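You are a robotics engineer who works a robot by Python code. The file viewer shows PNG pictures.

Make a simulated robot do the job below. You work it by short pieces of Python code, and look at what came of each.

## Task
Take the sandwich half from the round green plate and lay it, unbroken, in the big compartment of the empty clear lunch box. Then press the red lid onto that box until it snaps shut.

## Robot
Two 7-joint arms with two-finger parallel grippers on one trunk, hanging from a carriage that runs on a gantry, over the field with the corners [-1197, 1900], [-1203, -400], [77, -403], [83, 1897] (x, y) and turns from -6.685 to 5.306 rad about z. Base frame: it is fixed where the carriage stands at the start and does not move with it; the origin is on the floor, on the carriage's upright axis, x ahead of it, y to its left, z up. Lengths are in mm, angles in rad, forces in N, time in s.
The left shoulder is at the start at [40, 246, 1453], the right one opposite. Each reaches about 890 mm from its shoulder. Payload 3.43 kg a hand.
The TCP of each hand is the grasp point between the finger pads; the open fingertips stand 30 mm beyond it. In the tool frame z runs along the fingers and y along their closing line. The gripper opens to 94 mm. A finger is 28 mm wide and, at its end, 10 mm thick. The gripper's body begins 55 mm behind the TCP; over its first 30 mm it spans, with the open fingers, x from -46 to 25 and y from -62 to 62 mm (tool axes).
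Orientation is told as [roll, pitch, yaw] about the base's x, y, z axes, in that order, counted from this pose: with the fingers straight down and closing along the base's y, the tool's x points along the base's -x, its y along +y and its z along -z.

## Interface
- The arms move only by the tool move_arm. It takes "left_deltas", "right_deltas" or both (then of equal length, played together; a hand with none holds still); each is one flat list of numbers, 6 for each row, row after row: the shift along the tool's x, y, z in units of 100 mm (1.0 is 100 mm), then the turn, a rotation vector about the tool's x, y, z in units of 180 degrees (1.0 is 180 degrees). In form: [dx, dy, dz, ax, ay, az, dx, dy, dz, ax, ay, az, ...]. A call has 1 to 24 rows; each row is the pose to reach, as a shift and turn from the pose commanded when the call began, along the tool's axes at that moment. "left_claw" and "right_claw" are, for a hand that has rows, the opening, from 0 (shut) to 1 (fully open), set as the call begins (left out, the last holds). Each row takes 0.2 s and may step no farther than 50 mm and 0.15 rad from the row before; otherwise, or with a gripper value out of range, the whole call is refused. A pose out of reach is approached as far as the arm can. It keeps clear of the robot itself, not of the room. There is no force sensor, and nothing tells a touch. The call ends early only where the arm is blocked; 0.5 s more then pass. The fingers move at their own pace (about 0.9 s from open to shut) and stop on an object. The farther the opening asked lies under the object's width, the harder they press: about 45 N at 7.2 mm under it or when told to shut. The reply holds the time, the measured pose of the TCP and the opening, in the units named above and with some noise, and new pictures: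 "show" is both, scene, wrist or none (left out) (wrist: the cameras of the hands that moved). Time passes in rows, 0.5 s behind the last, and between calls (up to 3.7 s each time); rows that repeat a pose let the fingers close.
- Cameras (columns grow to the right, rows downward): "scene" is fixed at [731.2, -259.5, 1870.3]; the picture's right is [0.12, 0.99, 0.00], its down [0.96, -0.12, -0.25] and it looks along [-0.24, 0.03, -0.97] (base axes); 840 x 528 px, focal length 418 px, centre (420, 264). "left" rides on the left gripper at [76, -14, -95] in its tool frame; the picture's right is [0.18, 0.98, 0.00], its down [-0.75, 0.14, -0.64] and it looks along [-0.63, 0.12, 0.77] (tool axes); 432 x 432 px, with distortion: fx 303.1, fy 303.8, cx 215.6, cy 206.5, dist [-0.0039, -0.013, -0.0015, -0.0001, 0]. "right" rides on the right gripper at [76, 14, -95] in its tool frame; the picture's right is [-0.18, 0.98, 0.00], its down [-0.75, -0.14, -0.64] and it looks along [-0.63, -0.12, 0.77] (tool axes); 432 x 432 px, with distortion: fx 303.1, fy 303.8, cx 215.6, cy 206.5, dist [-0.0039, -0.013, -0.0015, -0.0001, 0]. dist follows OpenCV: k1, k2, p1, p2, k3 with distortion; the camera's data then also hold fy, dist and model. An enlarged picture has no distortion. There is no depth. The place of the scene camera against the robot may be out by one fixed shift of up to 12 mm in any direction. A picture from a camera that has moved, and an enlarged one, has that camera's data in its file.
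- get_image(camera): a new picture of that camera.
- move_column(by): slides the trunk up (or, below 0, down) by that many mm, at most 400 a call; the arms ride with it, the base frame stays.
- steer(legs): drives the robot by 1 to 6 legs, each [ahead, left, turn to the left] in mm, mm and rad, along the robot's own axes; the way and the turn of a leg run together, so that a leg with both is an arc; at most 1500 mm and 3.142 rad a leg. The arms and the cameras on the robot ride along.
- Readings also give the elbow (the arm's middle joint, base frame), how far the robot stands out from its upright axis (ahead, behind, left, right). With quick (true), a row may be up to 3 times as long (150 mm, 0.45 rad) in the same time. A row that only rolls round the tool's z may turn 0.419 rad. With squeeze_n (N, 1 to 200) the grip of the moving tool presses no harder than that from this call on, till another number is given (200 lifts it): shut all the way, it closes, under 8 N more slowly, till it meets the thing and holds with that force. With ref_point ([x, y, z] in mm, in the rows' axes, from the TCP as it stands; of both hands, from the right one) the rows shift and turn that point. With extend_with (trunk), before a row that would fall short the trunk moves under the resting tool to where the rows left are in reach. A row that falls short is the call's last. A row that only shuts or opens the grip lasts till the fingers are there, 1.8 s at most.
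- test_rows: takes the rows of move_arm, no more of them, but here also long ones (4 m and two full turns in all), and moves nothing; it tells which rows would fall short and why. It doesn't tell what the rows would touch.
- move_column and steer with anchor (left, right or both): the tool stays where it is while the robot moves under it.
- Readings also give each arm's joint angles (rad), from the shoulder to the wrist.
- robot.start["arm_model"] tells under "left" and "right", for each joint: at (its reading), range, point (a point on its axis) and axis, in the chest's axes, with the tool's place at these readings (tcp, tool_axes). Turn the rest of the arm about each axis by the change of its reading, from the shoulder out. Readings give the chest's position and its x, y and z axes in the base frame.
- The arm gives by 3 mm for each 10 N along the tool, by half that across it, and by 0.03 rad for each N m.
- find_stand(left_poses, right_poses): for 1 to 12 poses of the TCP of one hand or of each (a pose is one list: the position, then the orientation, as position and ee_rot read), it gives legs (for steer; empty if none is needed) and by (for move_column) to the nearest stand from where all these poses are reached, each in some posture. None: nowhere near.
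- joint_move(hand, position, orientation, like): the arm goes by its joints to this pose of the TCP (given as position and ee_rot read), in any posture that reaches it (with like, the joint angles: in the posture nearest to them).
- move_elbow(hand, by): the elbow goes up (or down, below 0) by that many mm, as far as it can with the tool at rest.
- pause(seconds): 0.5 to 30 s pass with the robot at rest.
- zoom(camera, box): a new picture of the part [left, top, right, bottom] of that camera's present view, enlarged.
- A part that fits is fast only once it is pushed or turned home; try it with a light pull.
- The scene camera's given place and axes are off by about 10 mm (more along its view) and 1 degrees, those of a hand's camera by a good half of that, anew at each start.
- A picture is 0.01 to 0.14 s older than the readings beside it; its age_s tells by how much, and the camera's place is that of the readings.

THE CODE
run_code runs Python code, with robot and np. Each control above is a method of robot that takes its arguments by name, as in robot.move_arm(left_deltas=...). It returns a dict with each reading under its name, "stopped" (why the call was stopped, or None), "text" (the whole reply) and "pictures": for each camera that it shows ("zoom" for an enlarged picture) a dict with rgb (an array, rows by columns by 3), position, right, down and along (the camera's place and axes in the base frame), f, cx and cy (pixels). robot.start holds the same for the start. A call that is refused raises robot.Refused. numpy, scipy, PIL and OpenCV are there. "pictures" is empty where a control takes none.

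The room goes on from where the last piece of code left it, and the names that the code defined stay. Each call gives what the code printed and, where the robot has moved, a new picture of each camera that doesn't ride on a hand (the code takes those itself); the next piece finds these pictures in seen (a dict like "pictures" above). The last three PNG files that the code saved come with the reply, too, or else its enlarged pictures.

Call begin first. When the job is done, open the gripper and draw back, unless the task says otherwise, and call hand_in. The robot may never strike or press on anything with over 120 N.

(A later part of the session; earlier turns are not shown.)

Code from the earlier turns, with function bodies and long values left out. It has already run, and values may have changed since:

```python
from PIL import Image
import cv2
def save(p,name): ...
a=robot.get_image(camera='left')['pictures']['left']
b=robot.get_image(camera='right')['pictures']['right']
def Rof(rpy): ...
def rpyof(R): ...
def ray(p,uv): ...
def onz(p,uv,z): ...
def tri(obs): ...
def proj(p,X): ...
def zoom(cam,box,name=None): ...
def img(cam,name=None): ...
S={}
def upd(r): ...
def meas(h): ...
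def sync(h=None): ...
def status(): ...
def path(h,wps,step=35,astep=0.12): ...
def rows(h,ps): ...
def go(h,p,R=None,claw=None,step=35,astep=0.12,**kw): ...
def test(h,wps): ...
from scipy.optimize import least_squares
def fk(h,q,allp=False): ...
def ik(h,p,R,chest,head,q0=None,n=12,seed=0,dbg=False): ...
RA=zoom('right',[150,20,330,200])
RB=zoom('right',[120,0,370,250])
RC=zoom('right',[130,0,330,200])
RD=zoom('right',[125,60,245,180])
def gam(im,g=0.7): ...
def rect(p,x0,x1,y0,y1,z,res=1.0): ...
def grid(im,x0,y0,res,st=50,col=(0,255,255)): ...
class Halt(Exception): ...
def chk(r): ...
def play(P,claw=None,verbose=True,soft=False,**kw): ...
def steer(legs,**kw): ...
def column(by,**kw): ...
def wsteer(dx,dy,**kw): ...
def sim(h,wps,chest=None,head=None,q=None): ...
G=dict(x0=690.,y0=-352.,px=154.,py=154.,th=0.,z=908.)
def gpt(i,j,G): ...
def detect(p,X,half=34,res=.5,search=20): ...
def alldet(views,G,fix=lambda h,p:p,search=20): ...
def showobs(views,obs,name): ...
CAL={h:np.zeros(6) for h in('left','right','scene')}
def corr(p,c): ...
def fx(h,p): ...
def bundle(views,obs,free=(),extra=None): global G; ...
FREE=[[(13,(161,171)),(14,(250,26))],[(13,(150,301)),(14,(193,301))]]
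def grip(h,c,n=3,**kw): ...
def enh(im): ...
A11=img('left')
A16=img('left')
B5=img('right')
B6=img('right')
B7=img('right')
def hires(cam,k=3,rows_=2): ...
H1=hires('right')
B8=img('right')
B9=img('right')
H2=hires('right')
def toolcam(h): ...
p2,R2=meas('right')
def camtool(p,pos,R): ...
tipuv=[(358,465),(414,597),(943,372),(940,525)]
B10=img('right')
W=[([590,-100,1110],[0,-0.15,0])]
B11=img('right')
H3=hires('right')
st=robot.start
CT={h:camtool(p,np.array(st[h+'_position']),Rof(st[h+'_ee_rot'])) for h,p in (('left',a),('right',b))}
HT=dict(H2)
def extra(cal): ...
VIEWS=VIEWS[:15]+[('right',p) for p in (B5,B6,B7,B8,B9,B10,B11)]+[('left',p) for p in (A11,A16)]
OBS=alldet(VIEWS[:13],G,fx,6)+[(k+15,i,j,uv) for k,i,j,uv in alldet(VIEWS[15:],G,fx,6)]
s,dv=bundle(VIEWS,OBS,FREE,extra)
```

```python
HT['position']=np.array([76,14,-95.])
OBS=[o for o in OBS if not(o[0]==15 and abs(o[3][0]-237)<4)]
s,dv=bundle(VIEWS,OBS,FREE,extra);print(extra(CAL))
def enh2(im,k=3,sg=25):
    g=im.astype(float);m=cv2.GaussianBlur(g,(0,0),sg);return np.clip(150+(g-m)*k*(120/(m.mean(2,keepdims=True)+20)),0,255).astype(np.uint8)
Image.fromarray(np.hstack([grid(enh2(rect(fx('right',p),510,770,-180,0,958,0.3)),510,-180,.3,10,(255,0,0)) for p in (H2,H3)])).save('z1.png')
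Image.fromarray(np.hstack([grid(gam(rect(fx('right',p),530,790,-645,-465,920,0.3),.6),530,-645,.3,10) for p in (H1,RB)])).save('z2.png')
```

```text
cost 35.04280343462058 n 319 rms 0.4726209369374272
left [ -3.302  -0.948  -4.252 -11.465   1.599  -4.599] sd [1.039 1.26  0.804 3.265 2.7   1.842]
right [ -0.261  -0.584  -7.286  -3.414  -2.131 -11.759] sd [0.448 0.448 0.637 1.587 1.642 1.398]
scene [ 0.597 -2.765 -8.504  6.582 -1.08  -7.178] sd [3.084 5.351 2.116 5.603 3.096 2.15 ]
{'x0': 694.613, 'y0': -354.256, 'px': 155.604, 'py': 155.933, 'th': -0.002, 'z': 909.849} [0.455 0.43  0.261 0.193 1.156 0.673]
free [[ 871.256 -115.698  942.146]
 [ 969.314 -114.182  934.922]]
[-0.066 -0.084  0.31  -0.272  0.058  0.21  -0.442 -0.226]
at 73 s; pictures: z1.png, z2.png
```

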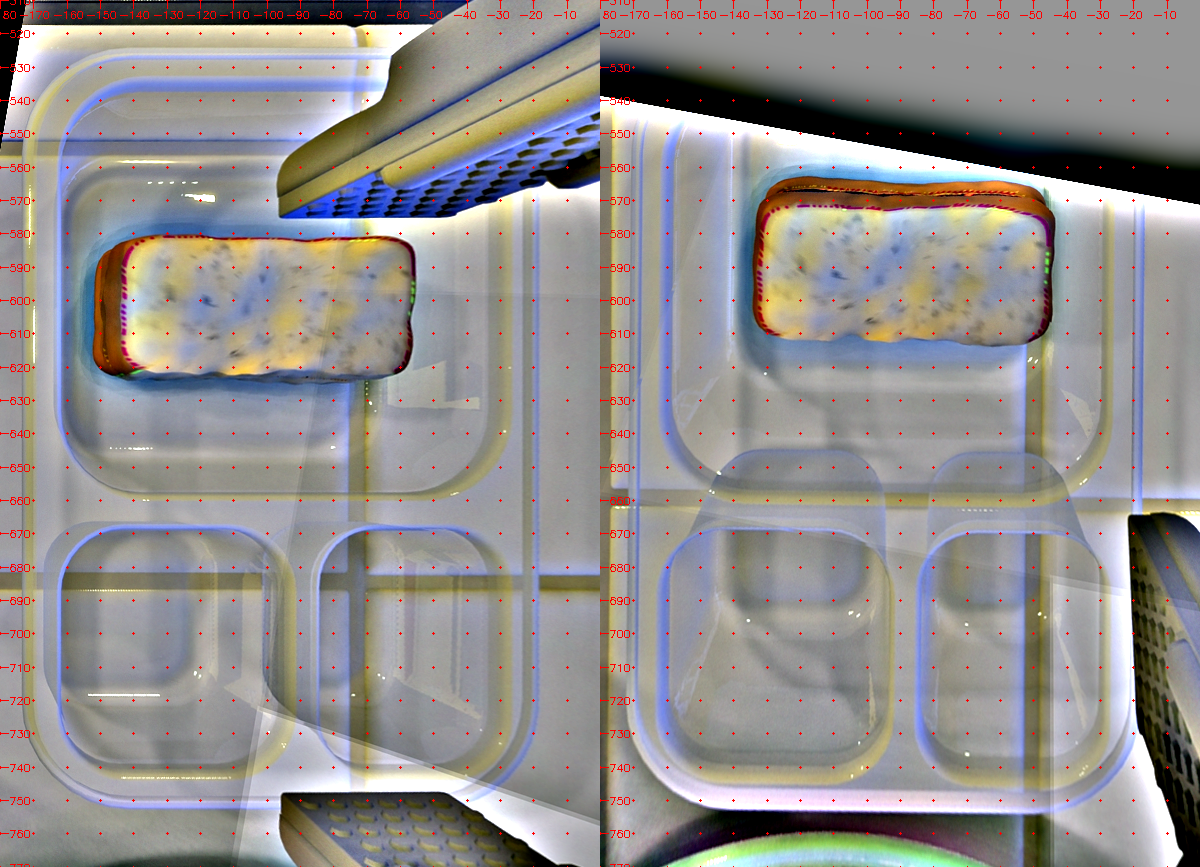

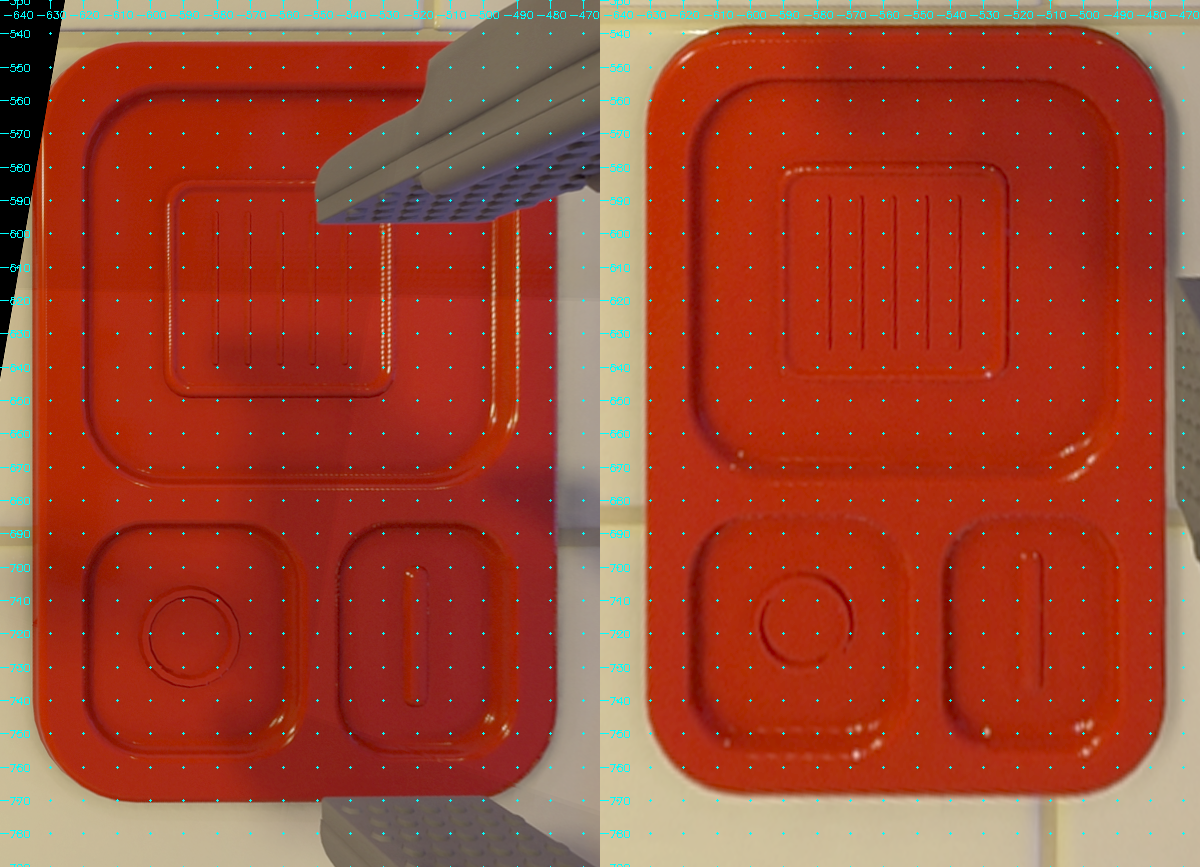

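```python
RY=Rof([0,0,np.pi/2])
play({'right':path('right',[([650,-300,1090],RY),([681,-587,1060],RY)])},claw={'right':0.27})
go('right',[681,-587,975],RY,step=20)
upd(robot.pause(seconds=0.5));print(S['right_position'],S['right_ee_rot'],S['right_opening'])
H4=hires('right');Image.fromarray(gam(H4['rgb'])).save('z1.png')
Image.fromarray(np.hstack([grid(gam(rect(fx('right',H4),600,790,-645,-465,z,0.3),.6),600,-645,.3,10) for z in (920,915)])).save('z2.png')
```

```text
right at [ 681.3 -586.4 1061. ] rpy [-0.001, 0.003, 1.575] err [0.3 0.6 1. ] rot [-0.003 -0.001  0.004] open 25.9
right at [ 682.1 -588.1  975. ] rpy [-0.001, 0.005, 1.575] err [ 1.1 -1.1  0. ] rot [-0.005 -0.001  0.004] open 25.9
[682.1, -588.2, 975.1] [-0.002, 0.005, 1.573] 25.9
at 79 s; pictures: scene, z1.png, z2.png
```

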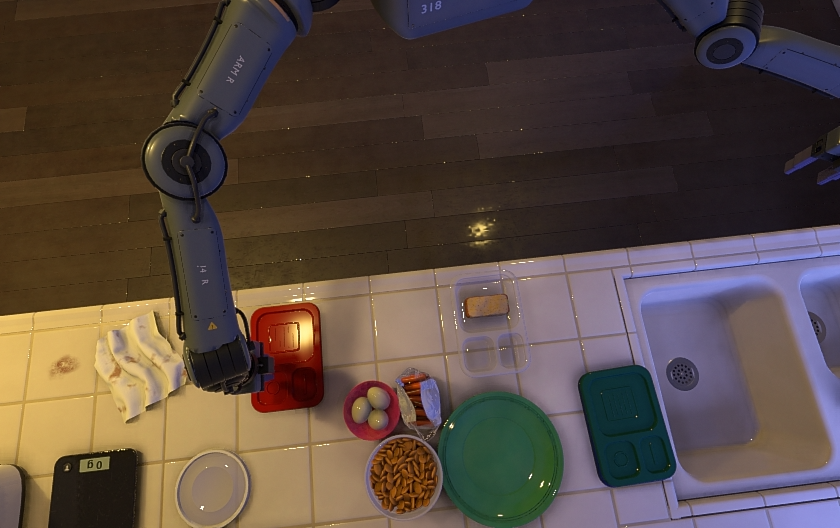

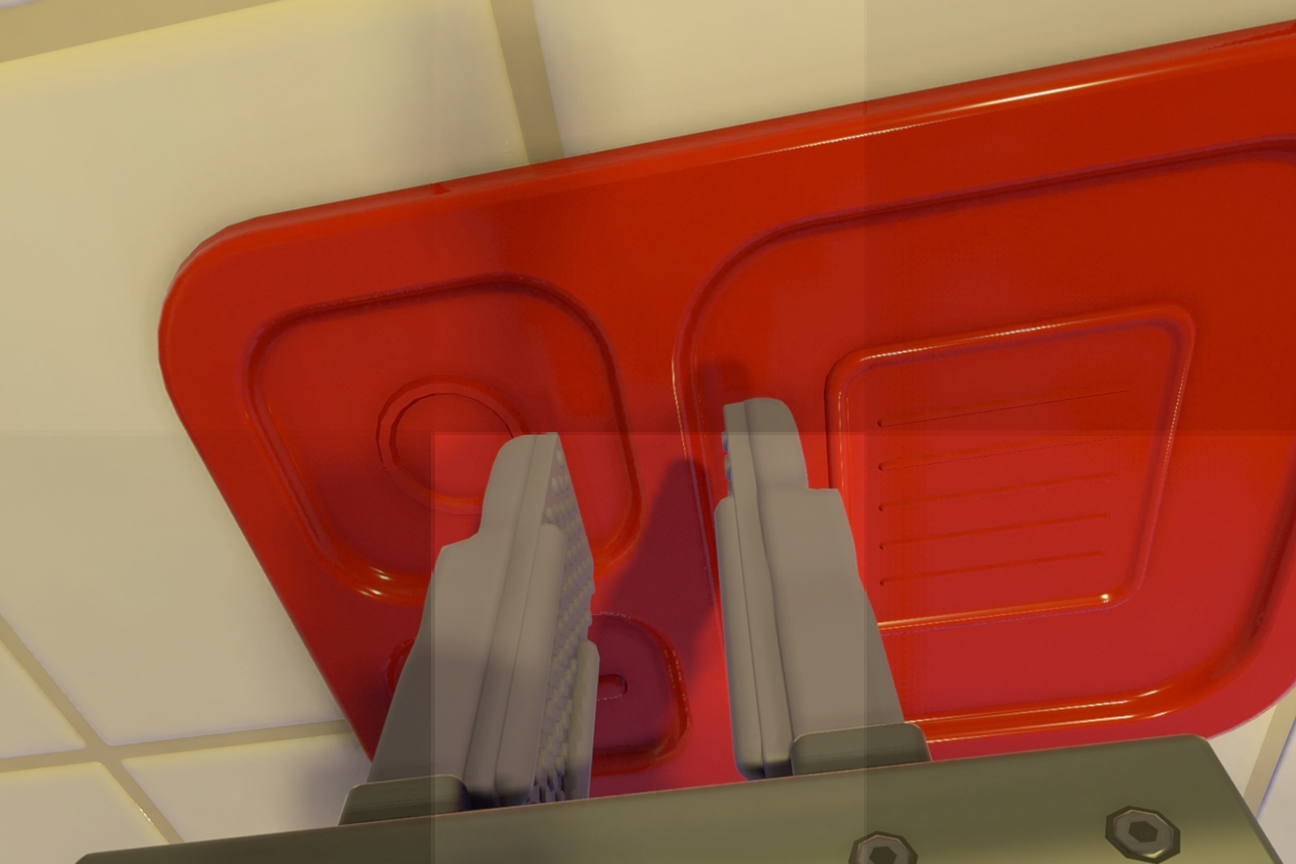

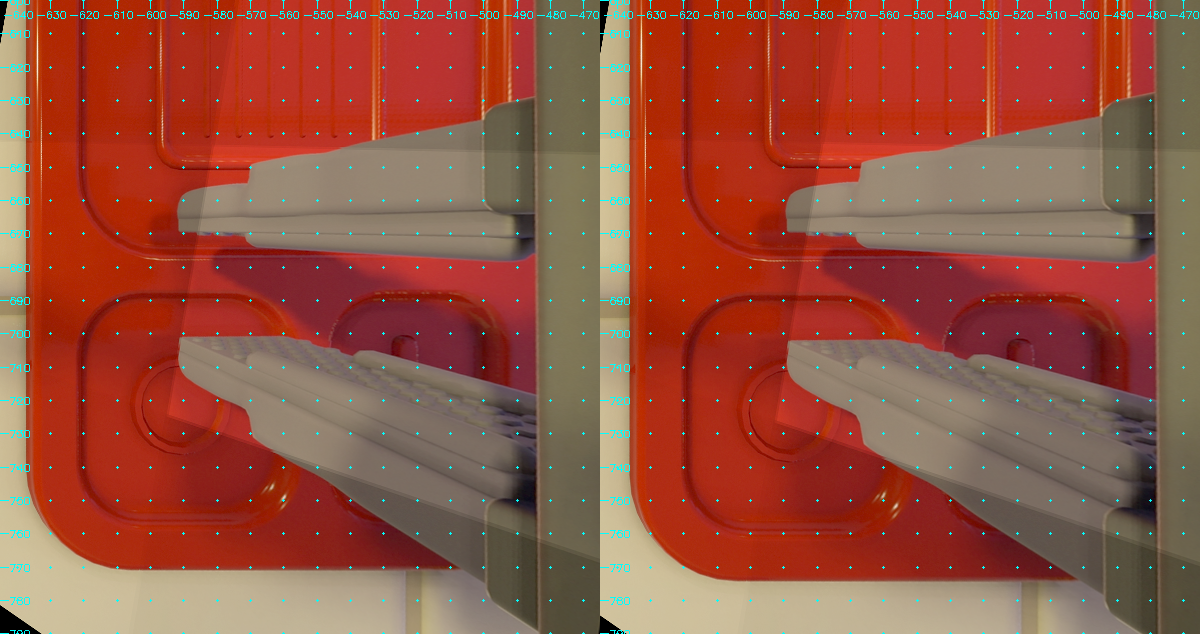

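```python
for z in (955,950,947,945,943,941):
    go('right',[681.5,-587,z],RY,step=10)
    if S['right_position'][2]-z>1.6: break
H5=hires('right');Image.fromarray(gam(H5['rgb'])).save('z1.png')
```

```text
right at [ 682.2 -585.7  954.5] rpy [-0.001, 0.005, 1.575] err [ 0.7  1.3 -0.5] rot [-0.005 -0.001  0.004] open 25.9
right at [ 682.3 -586.8  949.2] rpy [-0.001, 0.005, 1.573] err [ 0.8  0.2 -0.8] rot [-0.005 -0.001  0.002] open 25.9
right at [ 682.2 -587.6  947.8] rpy [-0.001, 0.005, 1.573] err [ 0.7 -0.6  0.8] rot [-0.005 -0.001  0.002] open 25.9
right at [ 682.2 -587.7  947.8] rpy [-0.001, 0.003, 1.573] err [ 0.7 -0.7  2.8] rot [-0.003 -0.001  0.002] open 25.8
at 82 s; pictures: scene, z1.png
```

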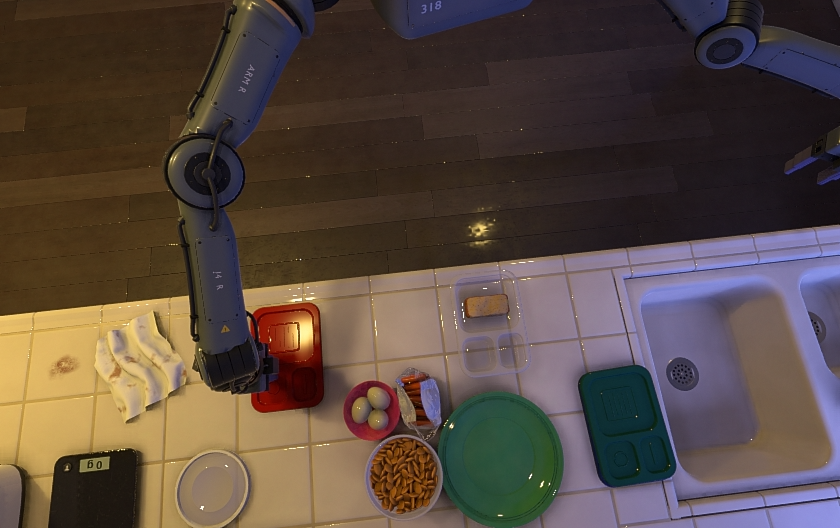

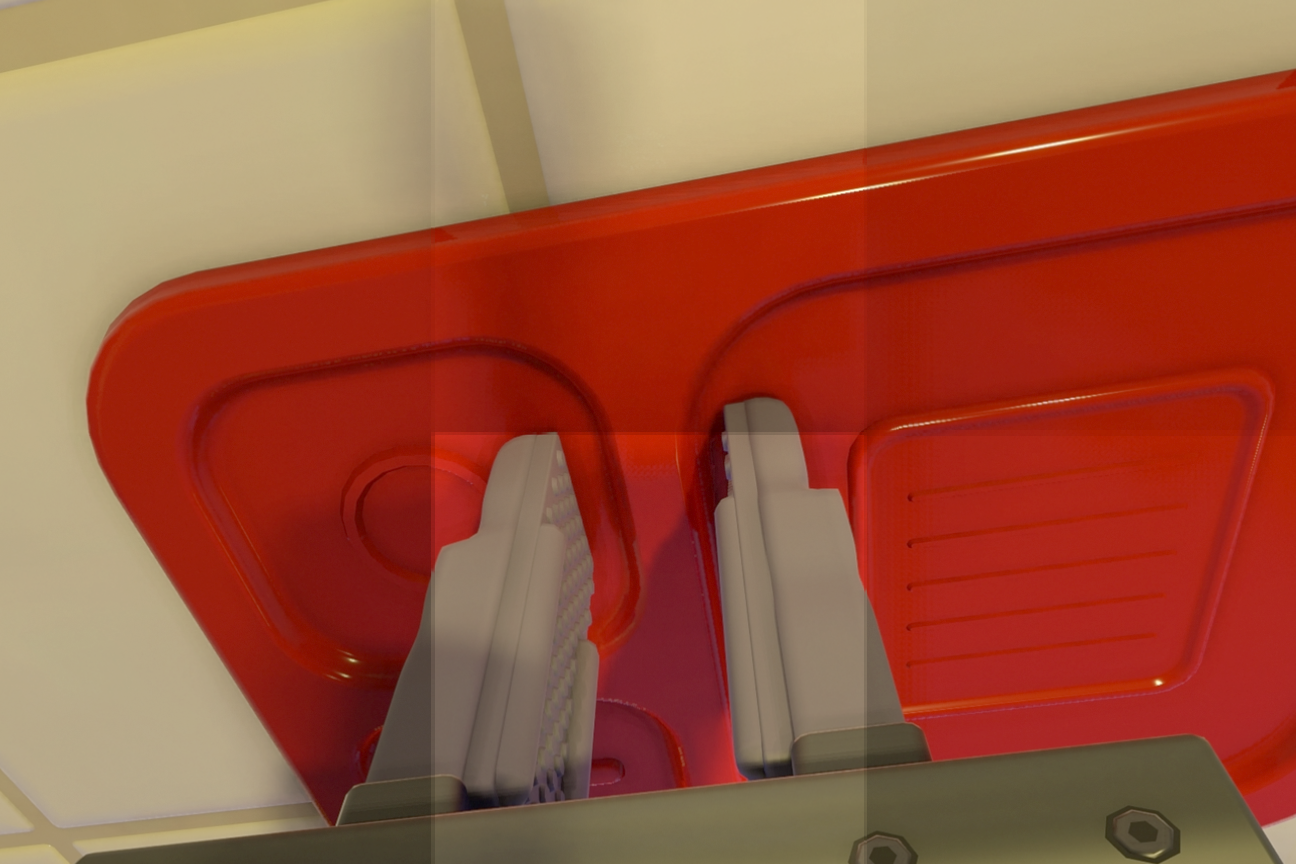

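```python
R_=lambda p:fx('right',p)
print(tri([(R_(H1),(783,287)),(R_(H4),(881,423)),(R_(H5),(910,497)),(R_(RC),(579/2,461/2))]))
print(tri([(R_(H1),(795,420)),(R_(H4),(882,582)),(R_(H5),(910,664)),(R_(RC),(746/2,436/2))]))
print(tri([(R_(H1),(783,287)),(R_(H4),(881,423)),(R_(H5),(910,497))]))
print(tri([(R_(H1),(795,420)),(R_(H4),(882,582)),(R_(H5),(910,664))]))
print('ring',tri([(R_(H1),(475,308)),(R_(RC),(555/2,626/2)),(R_(RB),(185,357))]))
# front edge of the lid from the low view
for nm,uv in (('bottom',(400,301)),('highlight',(300,382)),('bottom2',(300,323))):
    o,d=ray(R_(RD),np.array(uv)/1.5);print(nm,o+d*(541-o[0])/d[0], onz(R_(RD),np.array(uv)/1.5,910))
print(H5['position'],S['right_position'])
```

```text
(array([ 639.002, -579.206,  915.239]), [0.6, 1.0, 1.0, 1.1])
(array([ 638.705, -539.249,  914.922]), [0.9, 1.5, 1.1, 1.3])
(array([ 638.216, -577.184,  910.679]), [0.2, 0.7, 0.7])
(array([ 637.859, -536.036,  910.022]), [0.2, 1.1, 0.9])
ring (array([ 722.084, -585.733,  914.203]), [0.9, 1.9, 2.5])
bottom [ 541.    -576.418  907.879] [ 536.878 -575.803  910.   ]
highlight [ 541.    -590.738  916.931] [ 555.777 -594.009  910.   ]
bottom2 [ 541.    -590.049  908.677] [ 538.409 -589.484  910.   ]
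[ 667.4 -665.  1043.1] [682.2, -587.7, 947.8]
at 82 s; pictures: none, as the robot has not moved
```

```python
go('right',[682,-587,946],RY,step=10)
grip('right',0.0,n=6,squeeze_n=20)
H6=hires('right');Image.fromarray(gam(H6['rgb'])).save('z1.png')
```

```text
right at [ 682.3 -587.7  947.7] rpy [-0.001, 0.003, 1.573] err [ 0.3 -0.7  1.7] rot [-0.003 -0.001  0.002] open 25.8
right at [ 683.  -587.1  946.7] rpy [0.001, 0.001, 1.573] err [ 1.  -0.1  0.7] rot [-0.001  0.001  0.002] open 9.9
at 85 s; pictures: scene, z1.png
```

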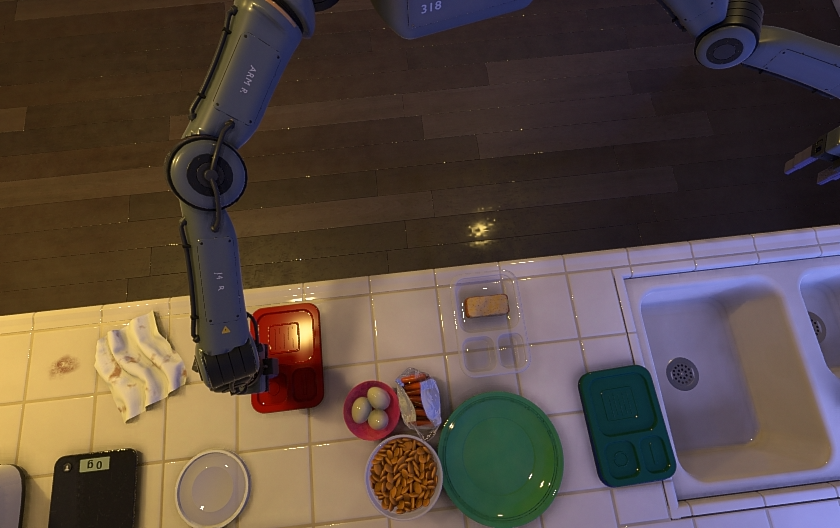

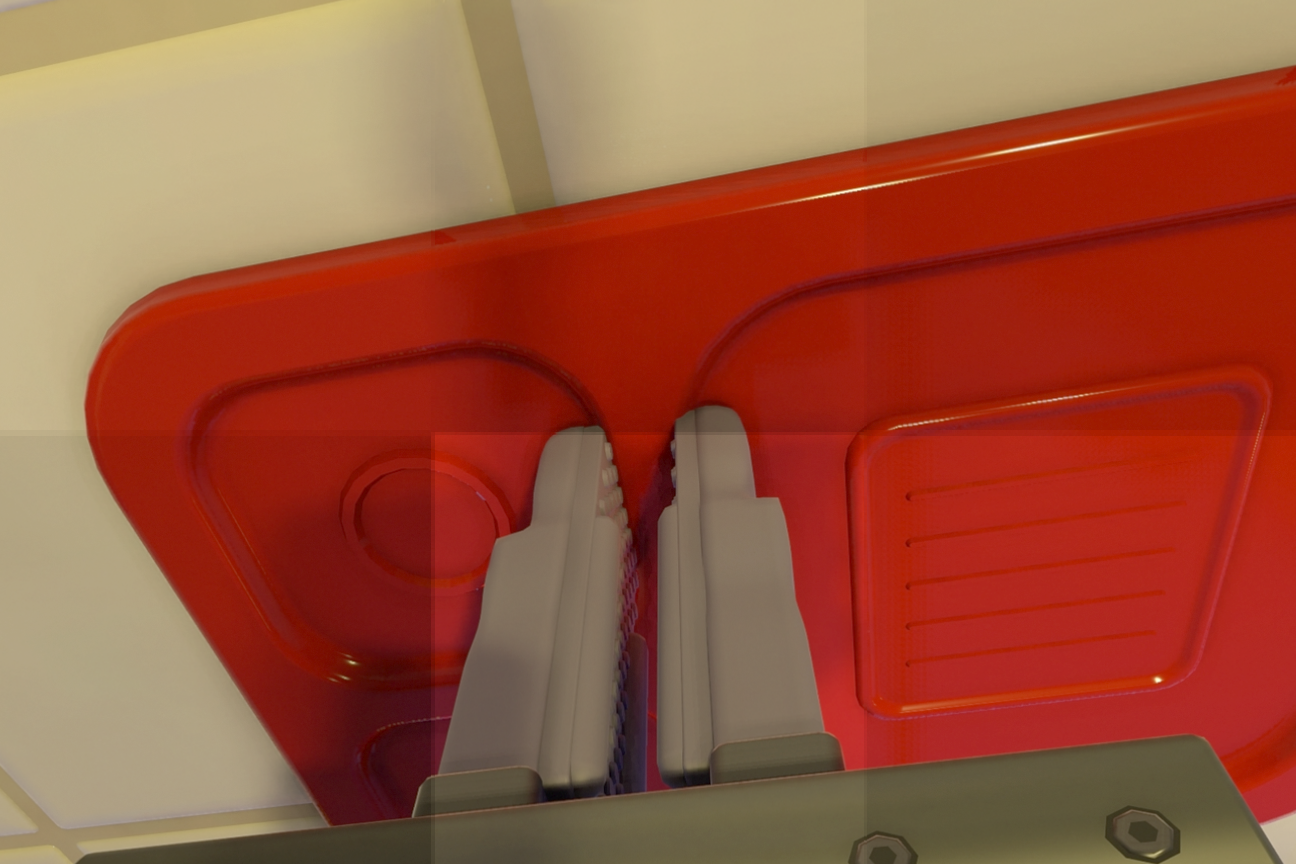

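```python
grip('right',0.165,n=2)
go('right',[682,-587,943.5],RY,step=10)
grip('right',0.0,n=6,squeeze_n=25)
go('right',[682,-587,946],RY,step=10)
GR=meas('right')
H7=hires('right')
go('right',[682,-587,960],RY,step=4)
H8=hires('right')
Image.fromarray(np.vstack([gam(H7['rgb'])[::2,::2],gam(H8['rgb'])[::2,::2]])).save('z1.png')
```

```text
right at [ 683.3 -587.2  946.7] rpy [0.001, 0.001, 1.573] err [ 1.3 -0.2  0.7] rot [-0.001  0.001  0.002] open 15.9
right at [ 683.3 -587.2  946.6] rpy [0.001, 0.001, 1.573] err [ 1.3 -0.2  3.1] rot [-0.001  0.001  0.002] open 15.9
right at [ 683.3 -587.3  946.7] rpy [-0.001, -0.001, 1.574] err [ 1.3 -0.3  3.2] rot [ 0.001 -0.001  0.003] open 10.1
right at [ 683.3 -587.3  946.7] rpy [-0.001, -0.001, 1.574] err [ 1.3 -0.3  0.7] rot [ 0.001 -0.001  0.003] open 10.1
right at [ 683.1 -587.   959.6] rpy [-0.001, -0.001, 1.574] err [ 1.1  0.  -0.4] rot [ 0.001 -0.001  0.003] open 10.1
at 89 s; pictures: scene, z1.png
```

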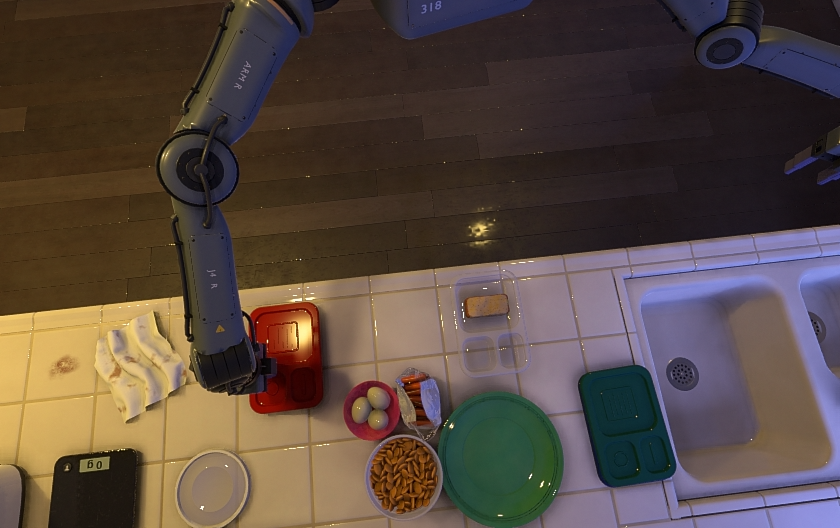

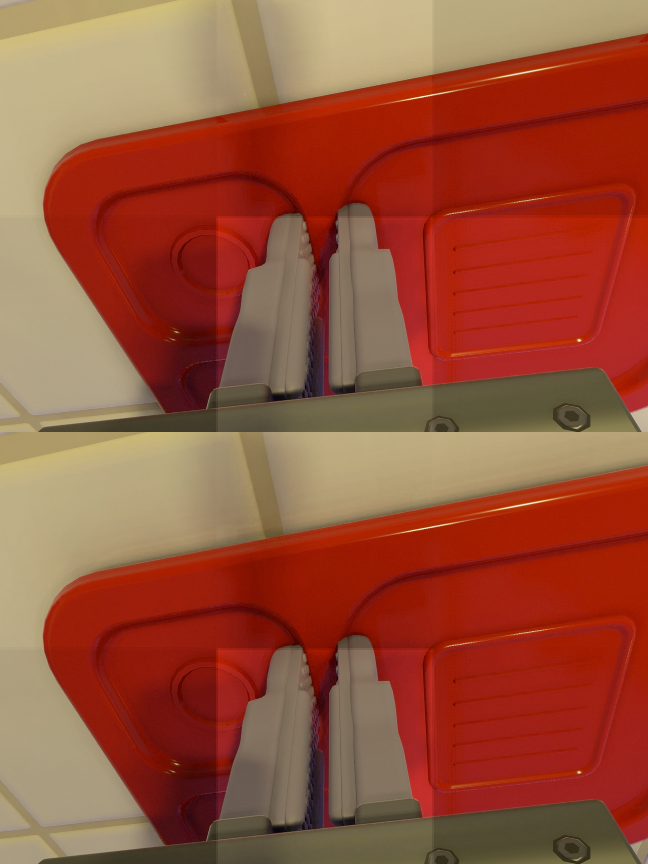

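```python
sync('left')
W=[([470,350,1060],[0,-0.6,-1.0]),([545,120,1020],[0,-0.75,-1.45])]
qs=sim('left',W);test('left',W)
W2=W+[([430,60,1020],[0,-0.75,-0.7]),([400,-10,990],[0,-0.8,-0.2])]
qs=sim('left',W2);test('left',W2)
```

```text
qmin [ 0.723 -0.549  0.766  0.79  -1.231 -2.287 -1.283] 
qmax [ 0.994  0.572  1.59   1.516 -0.885 -1.749 -0.735] 
qend [ 0.897 -0.549  1.451  1.259 -1.231 -2.206 -1.184] res 1.2096717313221298e-08
left hand would fall short: row 1, 2 (row 1: joint 6 at its end (1 is at the shoulder); short by 121.0 mm and 0.314 rad; another posture of the arm reaches the last pose; with extend_with the robot looks for a place from which the rows are in reach)
qmin [ 0.501 -1.039  0.766  0.79  -3.477 -2.287 -1.283] 
qmax [ 1.157  0.572  2.379  2.054 -0.885 -1.571  1.072] 
qend [ 1.157 -0.927  2.379  1.885 -3.477 -1.98   1.072] res 4.610379527741715e-08
left hand would fall short: row 1, 2, 3, 4 (row 1: joint 6 at its end (1 is at the shoulder); short by 121.0 mm and 0.314 rad; another posture of the arm reaches the last pose; with extend_with the robot looks for a place from which the rows are in reach)
at 89 s; pictures: scene
```

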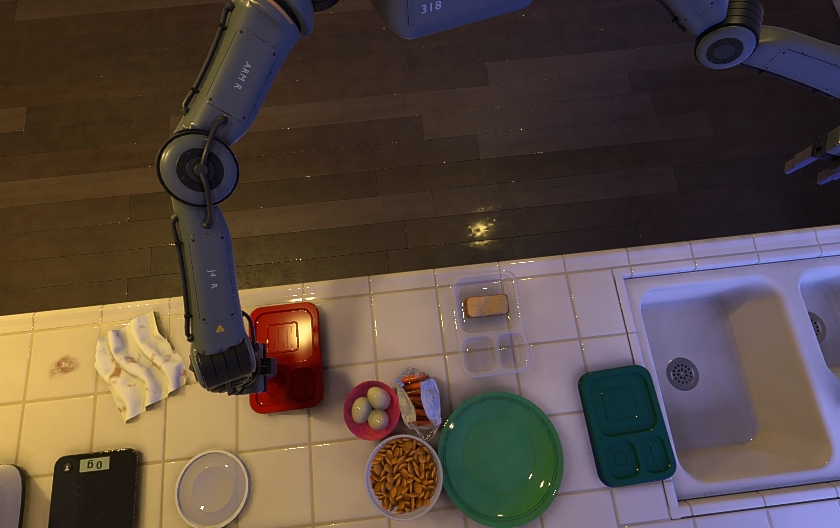

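```python
ch=np.array(S['chest position']);hd=S['robot x, y, heading'][2]
for p,R in [([545,120,1020],[0,-0.75,-1.45]),([400,-10,990],[0,-0.8,-0.2]),([440,400,1120],[0,-0.5,-0.8])]:
    print(p,R)
    for s in ik('left',p,Rof(R),ch,hd,q0=np.array([0.3,1.6,0.95,2,.25,-.5,-1.7]),n=14): print('   ',s)
```

```text
[545, 120, 1020] [0, -0.75, -1.45]
    (0.6, array([ 1.214,  0.705, -1.593,  1.36 , -0.865,  0.432,  0.588]), array([ 256.578,  373.004, 1320.154]))
    (0.0, array([ 1.644, -0.172,  2.566,  1.219,  1.346,  0.074,  2.027]), array([ 380.391,  156.604, 1416.615]))
[400, -10, 990] [0, -0.8, -0.2]
    (0.38, array([ 0.019,  0.535, -1.108,  2.137,  0.6  , -0.994,  0.217]), array([  30.491,  277.775, 1112.617]))
[440, 400, 1120] [0, -0.5, -0.8]
    (0.43, array([-0.719,  2.028,  0.166,  1.75 , -0.445,  0.458,  1.195]), array([ 101.963,  449.227, 1513.682]))
    (0.42, array([ 1.356,  1.381, -1.504,  1.678, -1.046,  0.268,  0.9  ]), array([  65.83 ,  467.249, 1399.952]))
    (0.18, array([2.065, 0.23 , 2.387, 1.668, 1.105, 0.238, 1.975]), array([ 312.137,  284.897, 1551.991]))
at 89 s; pictures: none, as the robot has not moved
```

```python
r=chk(robot.joint_move(hand='left',position=[430,420,1130],orientation=[0,-0.5,-0.8],like=[1.356,1.381,-1.504,1.678,-1.046,0.268,0.9]));sync('left');status()
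W=[([545,120,1020],[0,-0.75,-1.45])]
qs=sim('left',W);test('left',W)
go('left',*W[0],claw=1.0,squeeze_n=200)
H9=hires('left');Image.fromarray(gam(H9['rgb'],.85)).save('z1.png')
B12=img('right','w.png');status()
```

```text
left [429.5, 420.4, 1130.0] [0.002, -0.502, -0.798] open 62.3 q [1.223, 1.4, -1.344, 1.639, -1.094, 0.279, 0.834] elb [55.2, 468.2, 1403.4]
right [682.6, -587.4, 959.8] [-0.001, -0.001, 1.574] open 10.1 q [1.379, 0.82, -2.168, 0.724, -0.935, 0.426, 0.291] elb [428.6, -529.1, 1357.8]
base [54.1, -119.8, 0.205] chest [52.4, -121.0, 1425.7] t 94.3
qmin [ 1.14   0.691 -1.491  1.325 -1.074  0.285  0.525] 
qmax [ 1.213  1.382 -1.349  1.664 -0.934  0.395  0.831] 
qend [ 1.145  0.691 -1.491  1.325 -0.934  0.395  0.525] res 8.601670119495992e-09
every row is in reach
left at [ 543.5  119.  1020.5] rpy [-0.003, -0.746, -1.452] err [-1.5 -1.   0.5] rot [ 0.004  0.003 -0.004] open 93.9
left [543.5, 119.0, 1020.5] [-0.003, -0.746, -1.452] open 93.9 q [1.134, 0.682, -1.468, 1.319, -0.96, 0.384, 0.511] elb [254.8, 368.3, 1310.3]
right [682.7, -586.9, 959.7] [-0.001, -0.001, 1.574] open 10.1 q [1.381, 0.822, -2.168, 0.726, -0.937, 0.426, 0.291] elb [428.6, -529.1, 1357.8]
base [54.1, -119.8, 0.205] chest [52.4, -120.8, 1425.2] t 96.8
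at 97 s; pictures: scene, z1.png, w.png
```

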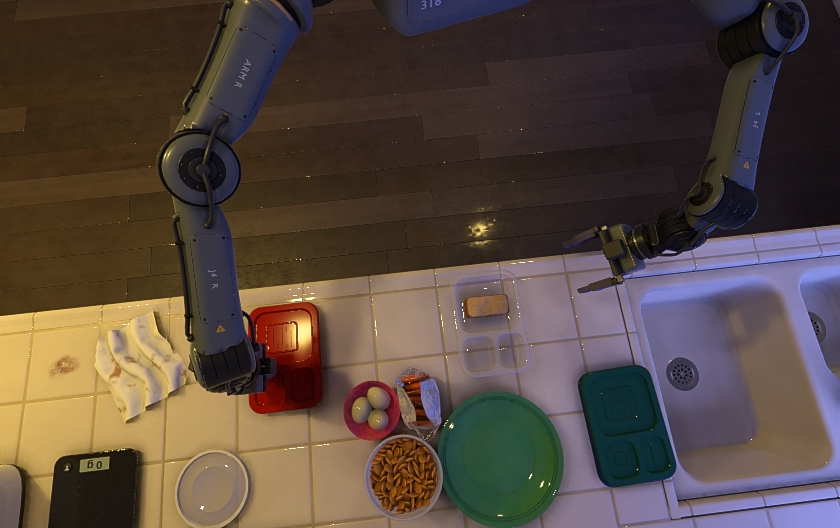

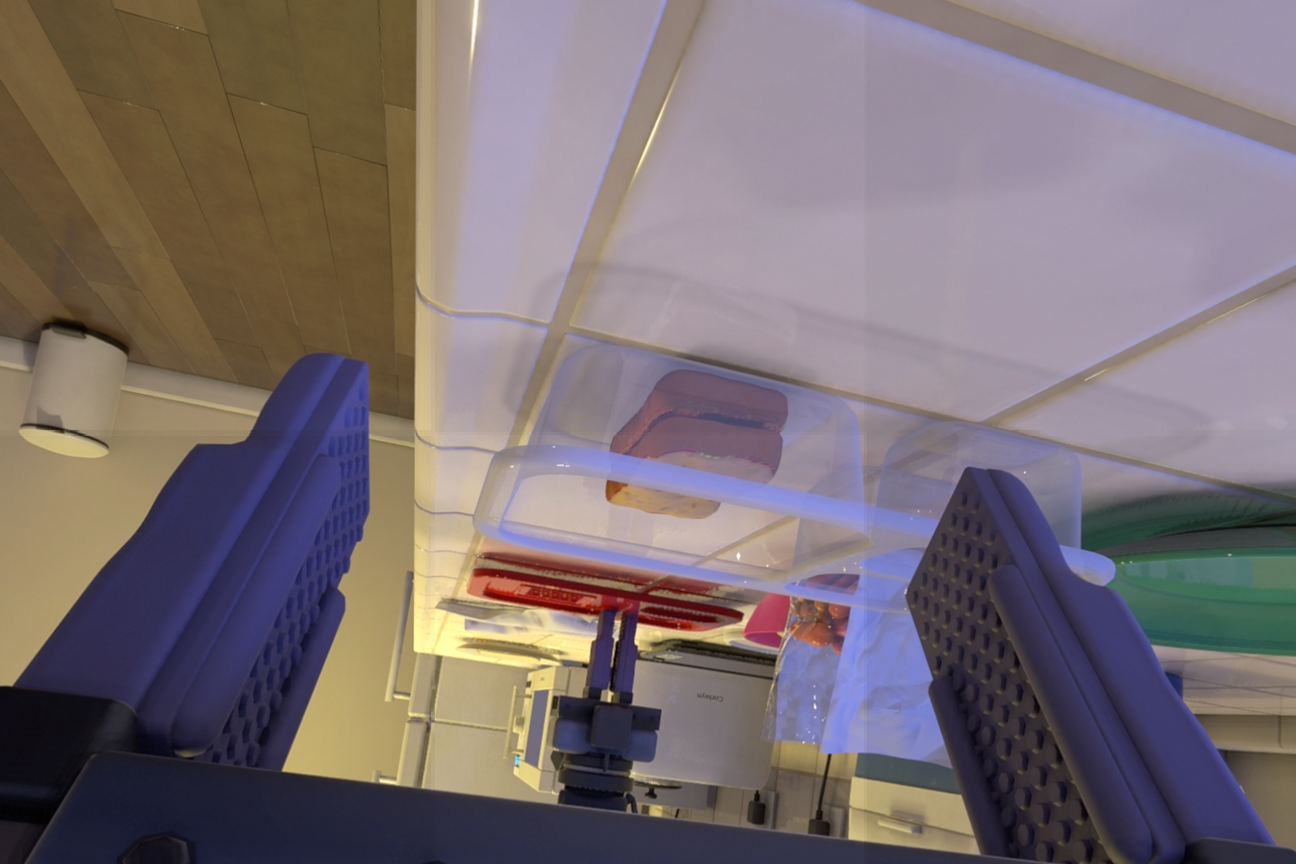

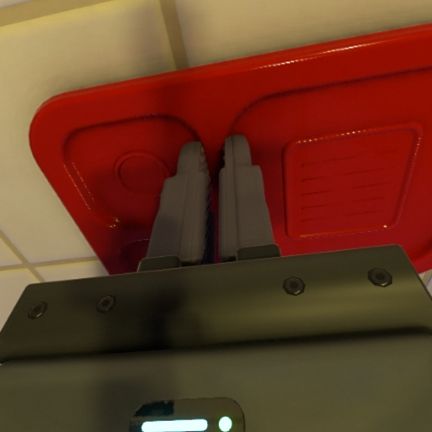

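```python
from scipy.spatial import ConvexHull
def rrect(L,W,r,n=12):
    P=[]
    for k,(sx,sy) in enumerate([(1,1),(-1,1),(-1,-1),(1,-1)]):
        t=np.linspace(0,np.pi/2,n)+k*np.pi/2
        P.append(np.stack([sx*(L/2-r)+r*np.cos(t),sy*(W/2-r)+r*np.sin(t)],1))
    return np.vstack(P)
def lidpts(cx,cy,th,L,W,r,z0,h,fil=2.0):
    c,s=np.cos(th),np.sin(th);out=[]
    for ins,z in [(0,z0),(0,z0+h-fil),(fil*.3,z0+h-fil*.3),(fil,z0+h)]:
        P=rrect(L-2*ins,W-2*ins,r-ins)@np.array([[c,s],[-s,c]])+[cx,cy]
        out.append(np.c_[P,np.full(len(P),z)])
    return np.vstack(out)
def hulld(uv,pts):
    E=ConvexHull(uv).equations
    return (pts@E[:,:2].T+E[:,2]).max(1)
def rededge(p,init,tolmm=5):
    im=cv2.GaussianBlur(p['rgb'].astype(np.float32),(0,0),0.8)
    red=(im[...,0]-1.0*im[...,1])/(im[...,0]+im[...,1]+10)
    m=(red>0.42).astype(np.uint8)
    cs,_=cv2.findContours(m,cv2.RETR_EXTERNAL,cv2.CHAIN_APPROX_NONE)
    pts=np.vstack([c[:,0] for c in cs if len(c)>60]).astype(float)
    H,W=m.shape;pts=pts[(pts[:,0]>3)&(pts[:,0]<W-4)&(pts[:,1]>3)&(pts[:,1]<H-4)]
    sc_=np.linalg.norm(init.mean(0)-p['position'])/p['f']
    d=hulld(proj(p,init),pts)*sc_
    pts=pts[np.abs(d)<tolmm]
    return pts[::max(1,len(pts)//250)],sc_
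SZ=zoom('scene',[220,280,360,430])
x0=np.array([655.5,-555,0,229,156,24,9])
LV=[fx('right',p) for p in (H1,H4,H5,RA,RB,RC,RD,B5,B6)]+[fx('scene',z2_) for z2_ in ()]
ED=[rededge(p,lidpts(*x0[:6],910,x0[6])) for p in LV]
def f(x):
    r=[]
    for k,(p,(pts,s_)) in enumerate(zip(LV,ED)):
        P=lidpts(*x[:6],910,x[6])+x[7+3*k:10+3*k]
        r.append((hulld(proj(p,P),pts)+0.5)*s_/3)
    return np.r_[np.concatenate(r),x[7:]/1.0]
s=least_squares(f,np.r_[x0,np.zeros(3*len(LV))],loss='soft_l1',f_scale=0.3,max_nfev=25,diff_step=None)
print(s.x[:7]);print(s.x[7:].reshape(-1,3).round(1));LD=s.x[:7]
print([round(float(np.median(np.abs(hulld(proj(p,lidpts(*LD[:6],910,LD[6])+s.x[7+3*k:10+3*k]),e[0])+.5))*e[1]),2) for k,(p,e) in enumerate(zip(LV,ED))])
```

```text
[ 657.34  -555.321    0.     231.998  158.089   29.569    6.951]
[[-1.   0.6  0.5]
 [ 1.  -0.5 -1.6]
 [-0.9 -0.4  0. ]
 [ 0.3 -1.   0.4]
 [-1.   1.9 -0. ]
 [ 0.5  0.   2.3]
 [-0.   1.1 -0.5]
 [ 1.8  0.2 -0.5]
 [-0.3 -0.8 -0.1]]
[0.19, 0.14, 0.08, 0.16, 0.19, 0.15, 0.09, 0.33, 0.22]
at 97 s; pictures: 199_zoom.png
```

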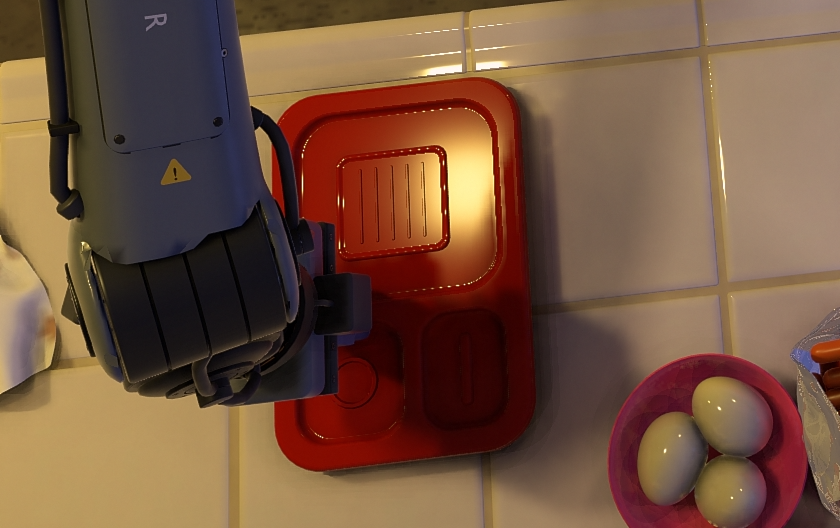

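```python
W=[([660,-587,1005],RY),([615,-540,1020],RY),([615,-127,1020],RY),([664.5,-126.5,1020],RY)]
qs=sim('right',W);test('right',W)
play({'right':path('right',W[:2],step=12)})
play({'right':path('right',W[2:3],step=20)})
B13=img('right','w.png');assert S['right_opening']>8
play({'right':path('right',W[3:],step=12)})
upd(robot.pause(seconds=0.5));status()
H10=hires('right');Image.fromarray(gam(H10['rgb'],.85)).save('z1.png')
H11=hires('left');Image.fromarray(gam(H11['rgb'],.85)).save('z2.png')
```

```text
qmin [ 1.433  0.193 -2.15   0.836 -1.202 -0.002  0.299] 
qmax [ 1.602  1.13  -1.911  1.535 -0.971  0.366  1.183] 
qend [ 1.489  0.193 -1.956  0.971 -1.192  0.154  1.028] res 1.499128122656067e-07
every row is in reach
right at [ 615.9 -540.2 1020.3] rpy [-0.001, 0.001, 1.574] err [ 0.9 -0.2  0.3] rot [-0.001 -0.001  0.003] open 10.1
right at [ 613.2 -127.3 1020.1] rpy [-0.001, -0.001, 1.574] err [-1.8 -0.3  0.1] rot [ 0.001 -0.001  0.003] open 10.1
right at [ 662.9 -128.3 1018.5] rpy [0.002, 0.0, 1.575] err [-1.6 -1.8 -1.5] rot [-0.     0.002  0.004] open 10.1
left [543.0, 119.3, 1021.1] [-0.001, -0.746, -1.452] open 93.9 q [1.127, 0.679, -1.47, 1.311, -0.953, 0.384, 0.506] elb [252.9, 365.4, 1311.1]
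right [663.0, -128.1, 1018.7] [0.0, 0.001, 1.573] open 10.1 q [1.464, 0.199, -1.927, 0.96, -1.199, 0.126, 1.007] elb [477.1, -324.6, 1385.2]
base [54.1, -119.8, 0.205] chest [52.8, -120.9, 1431.3] t 106.1
at 106 s; pictures: scene, w.png, z1.png, z2.png
```

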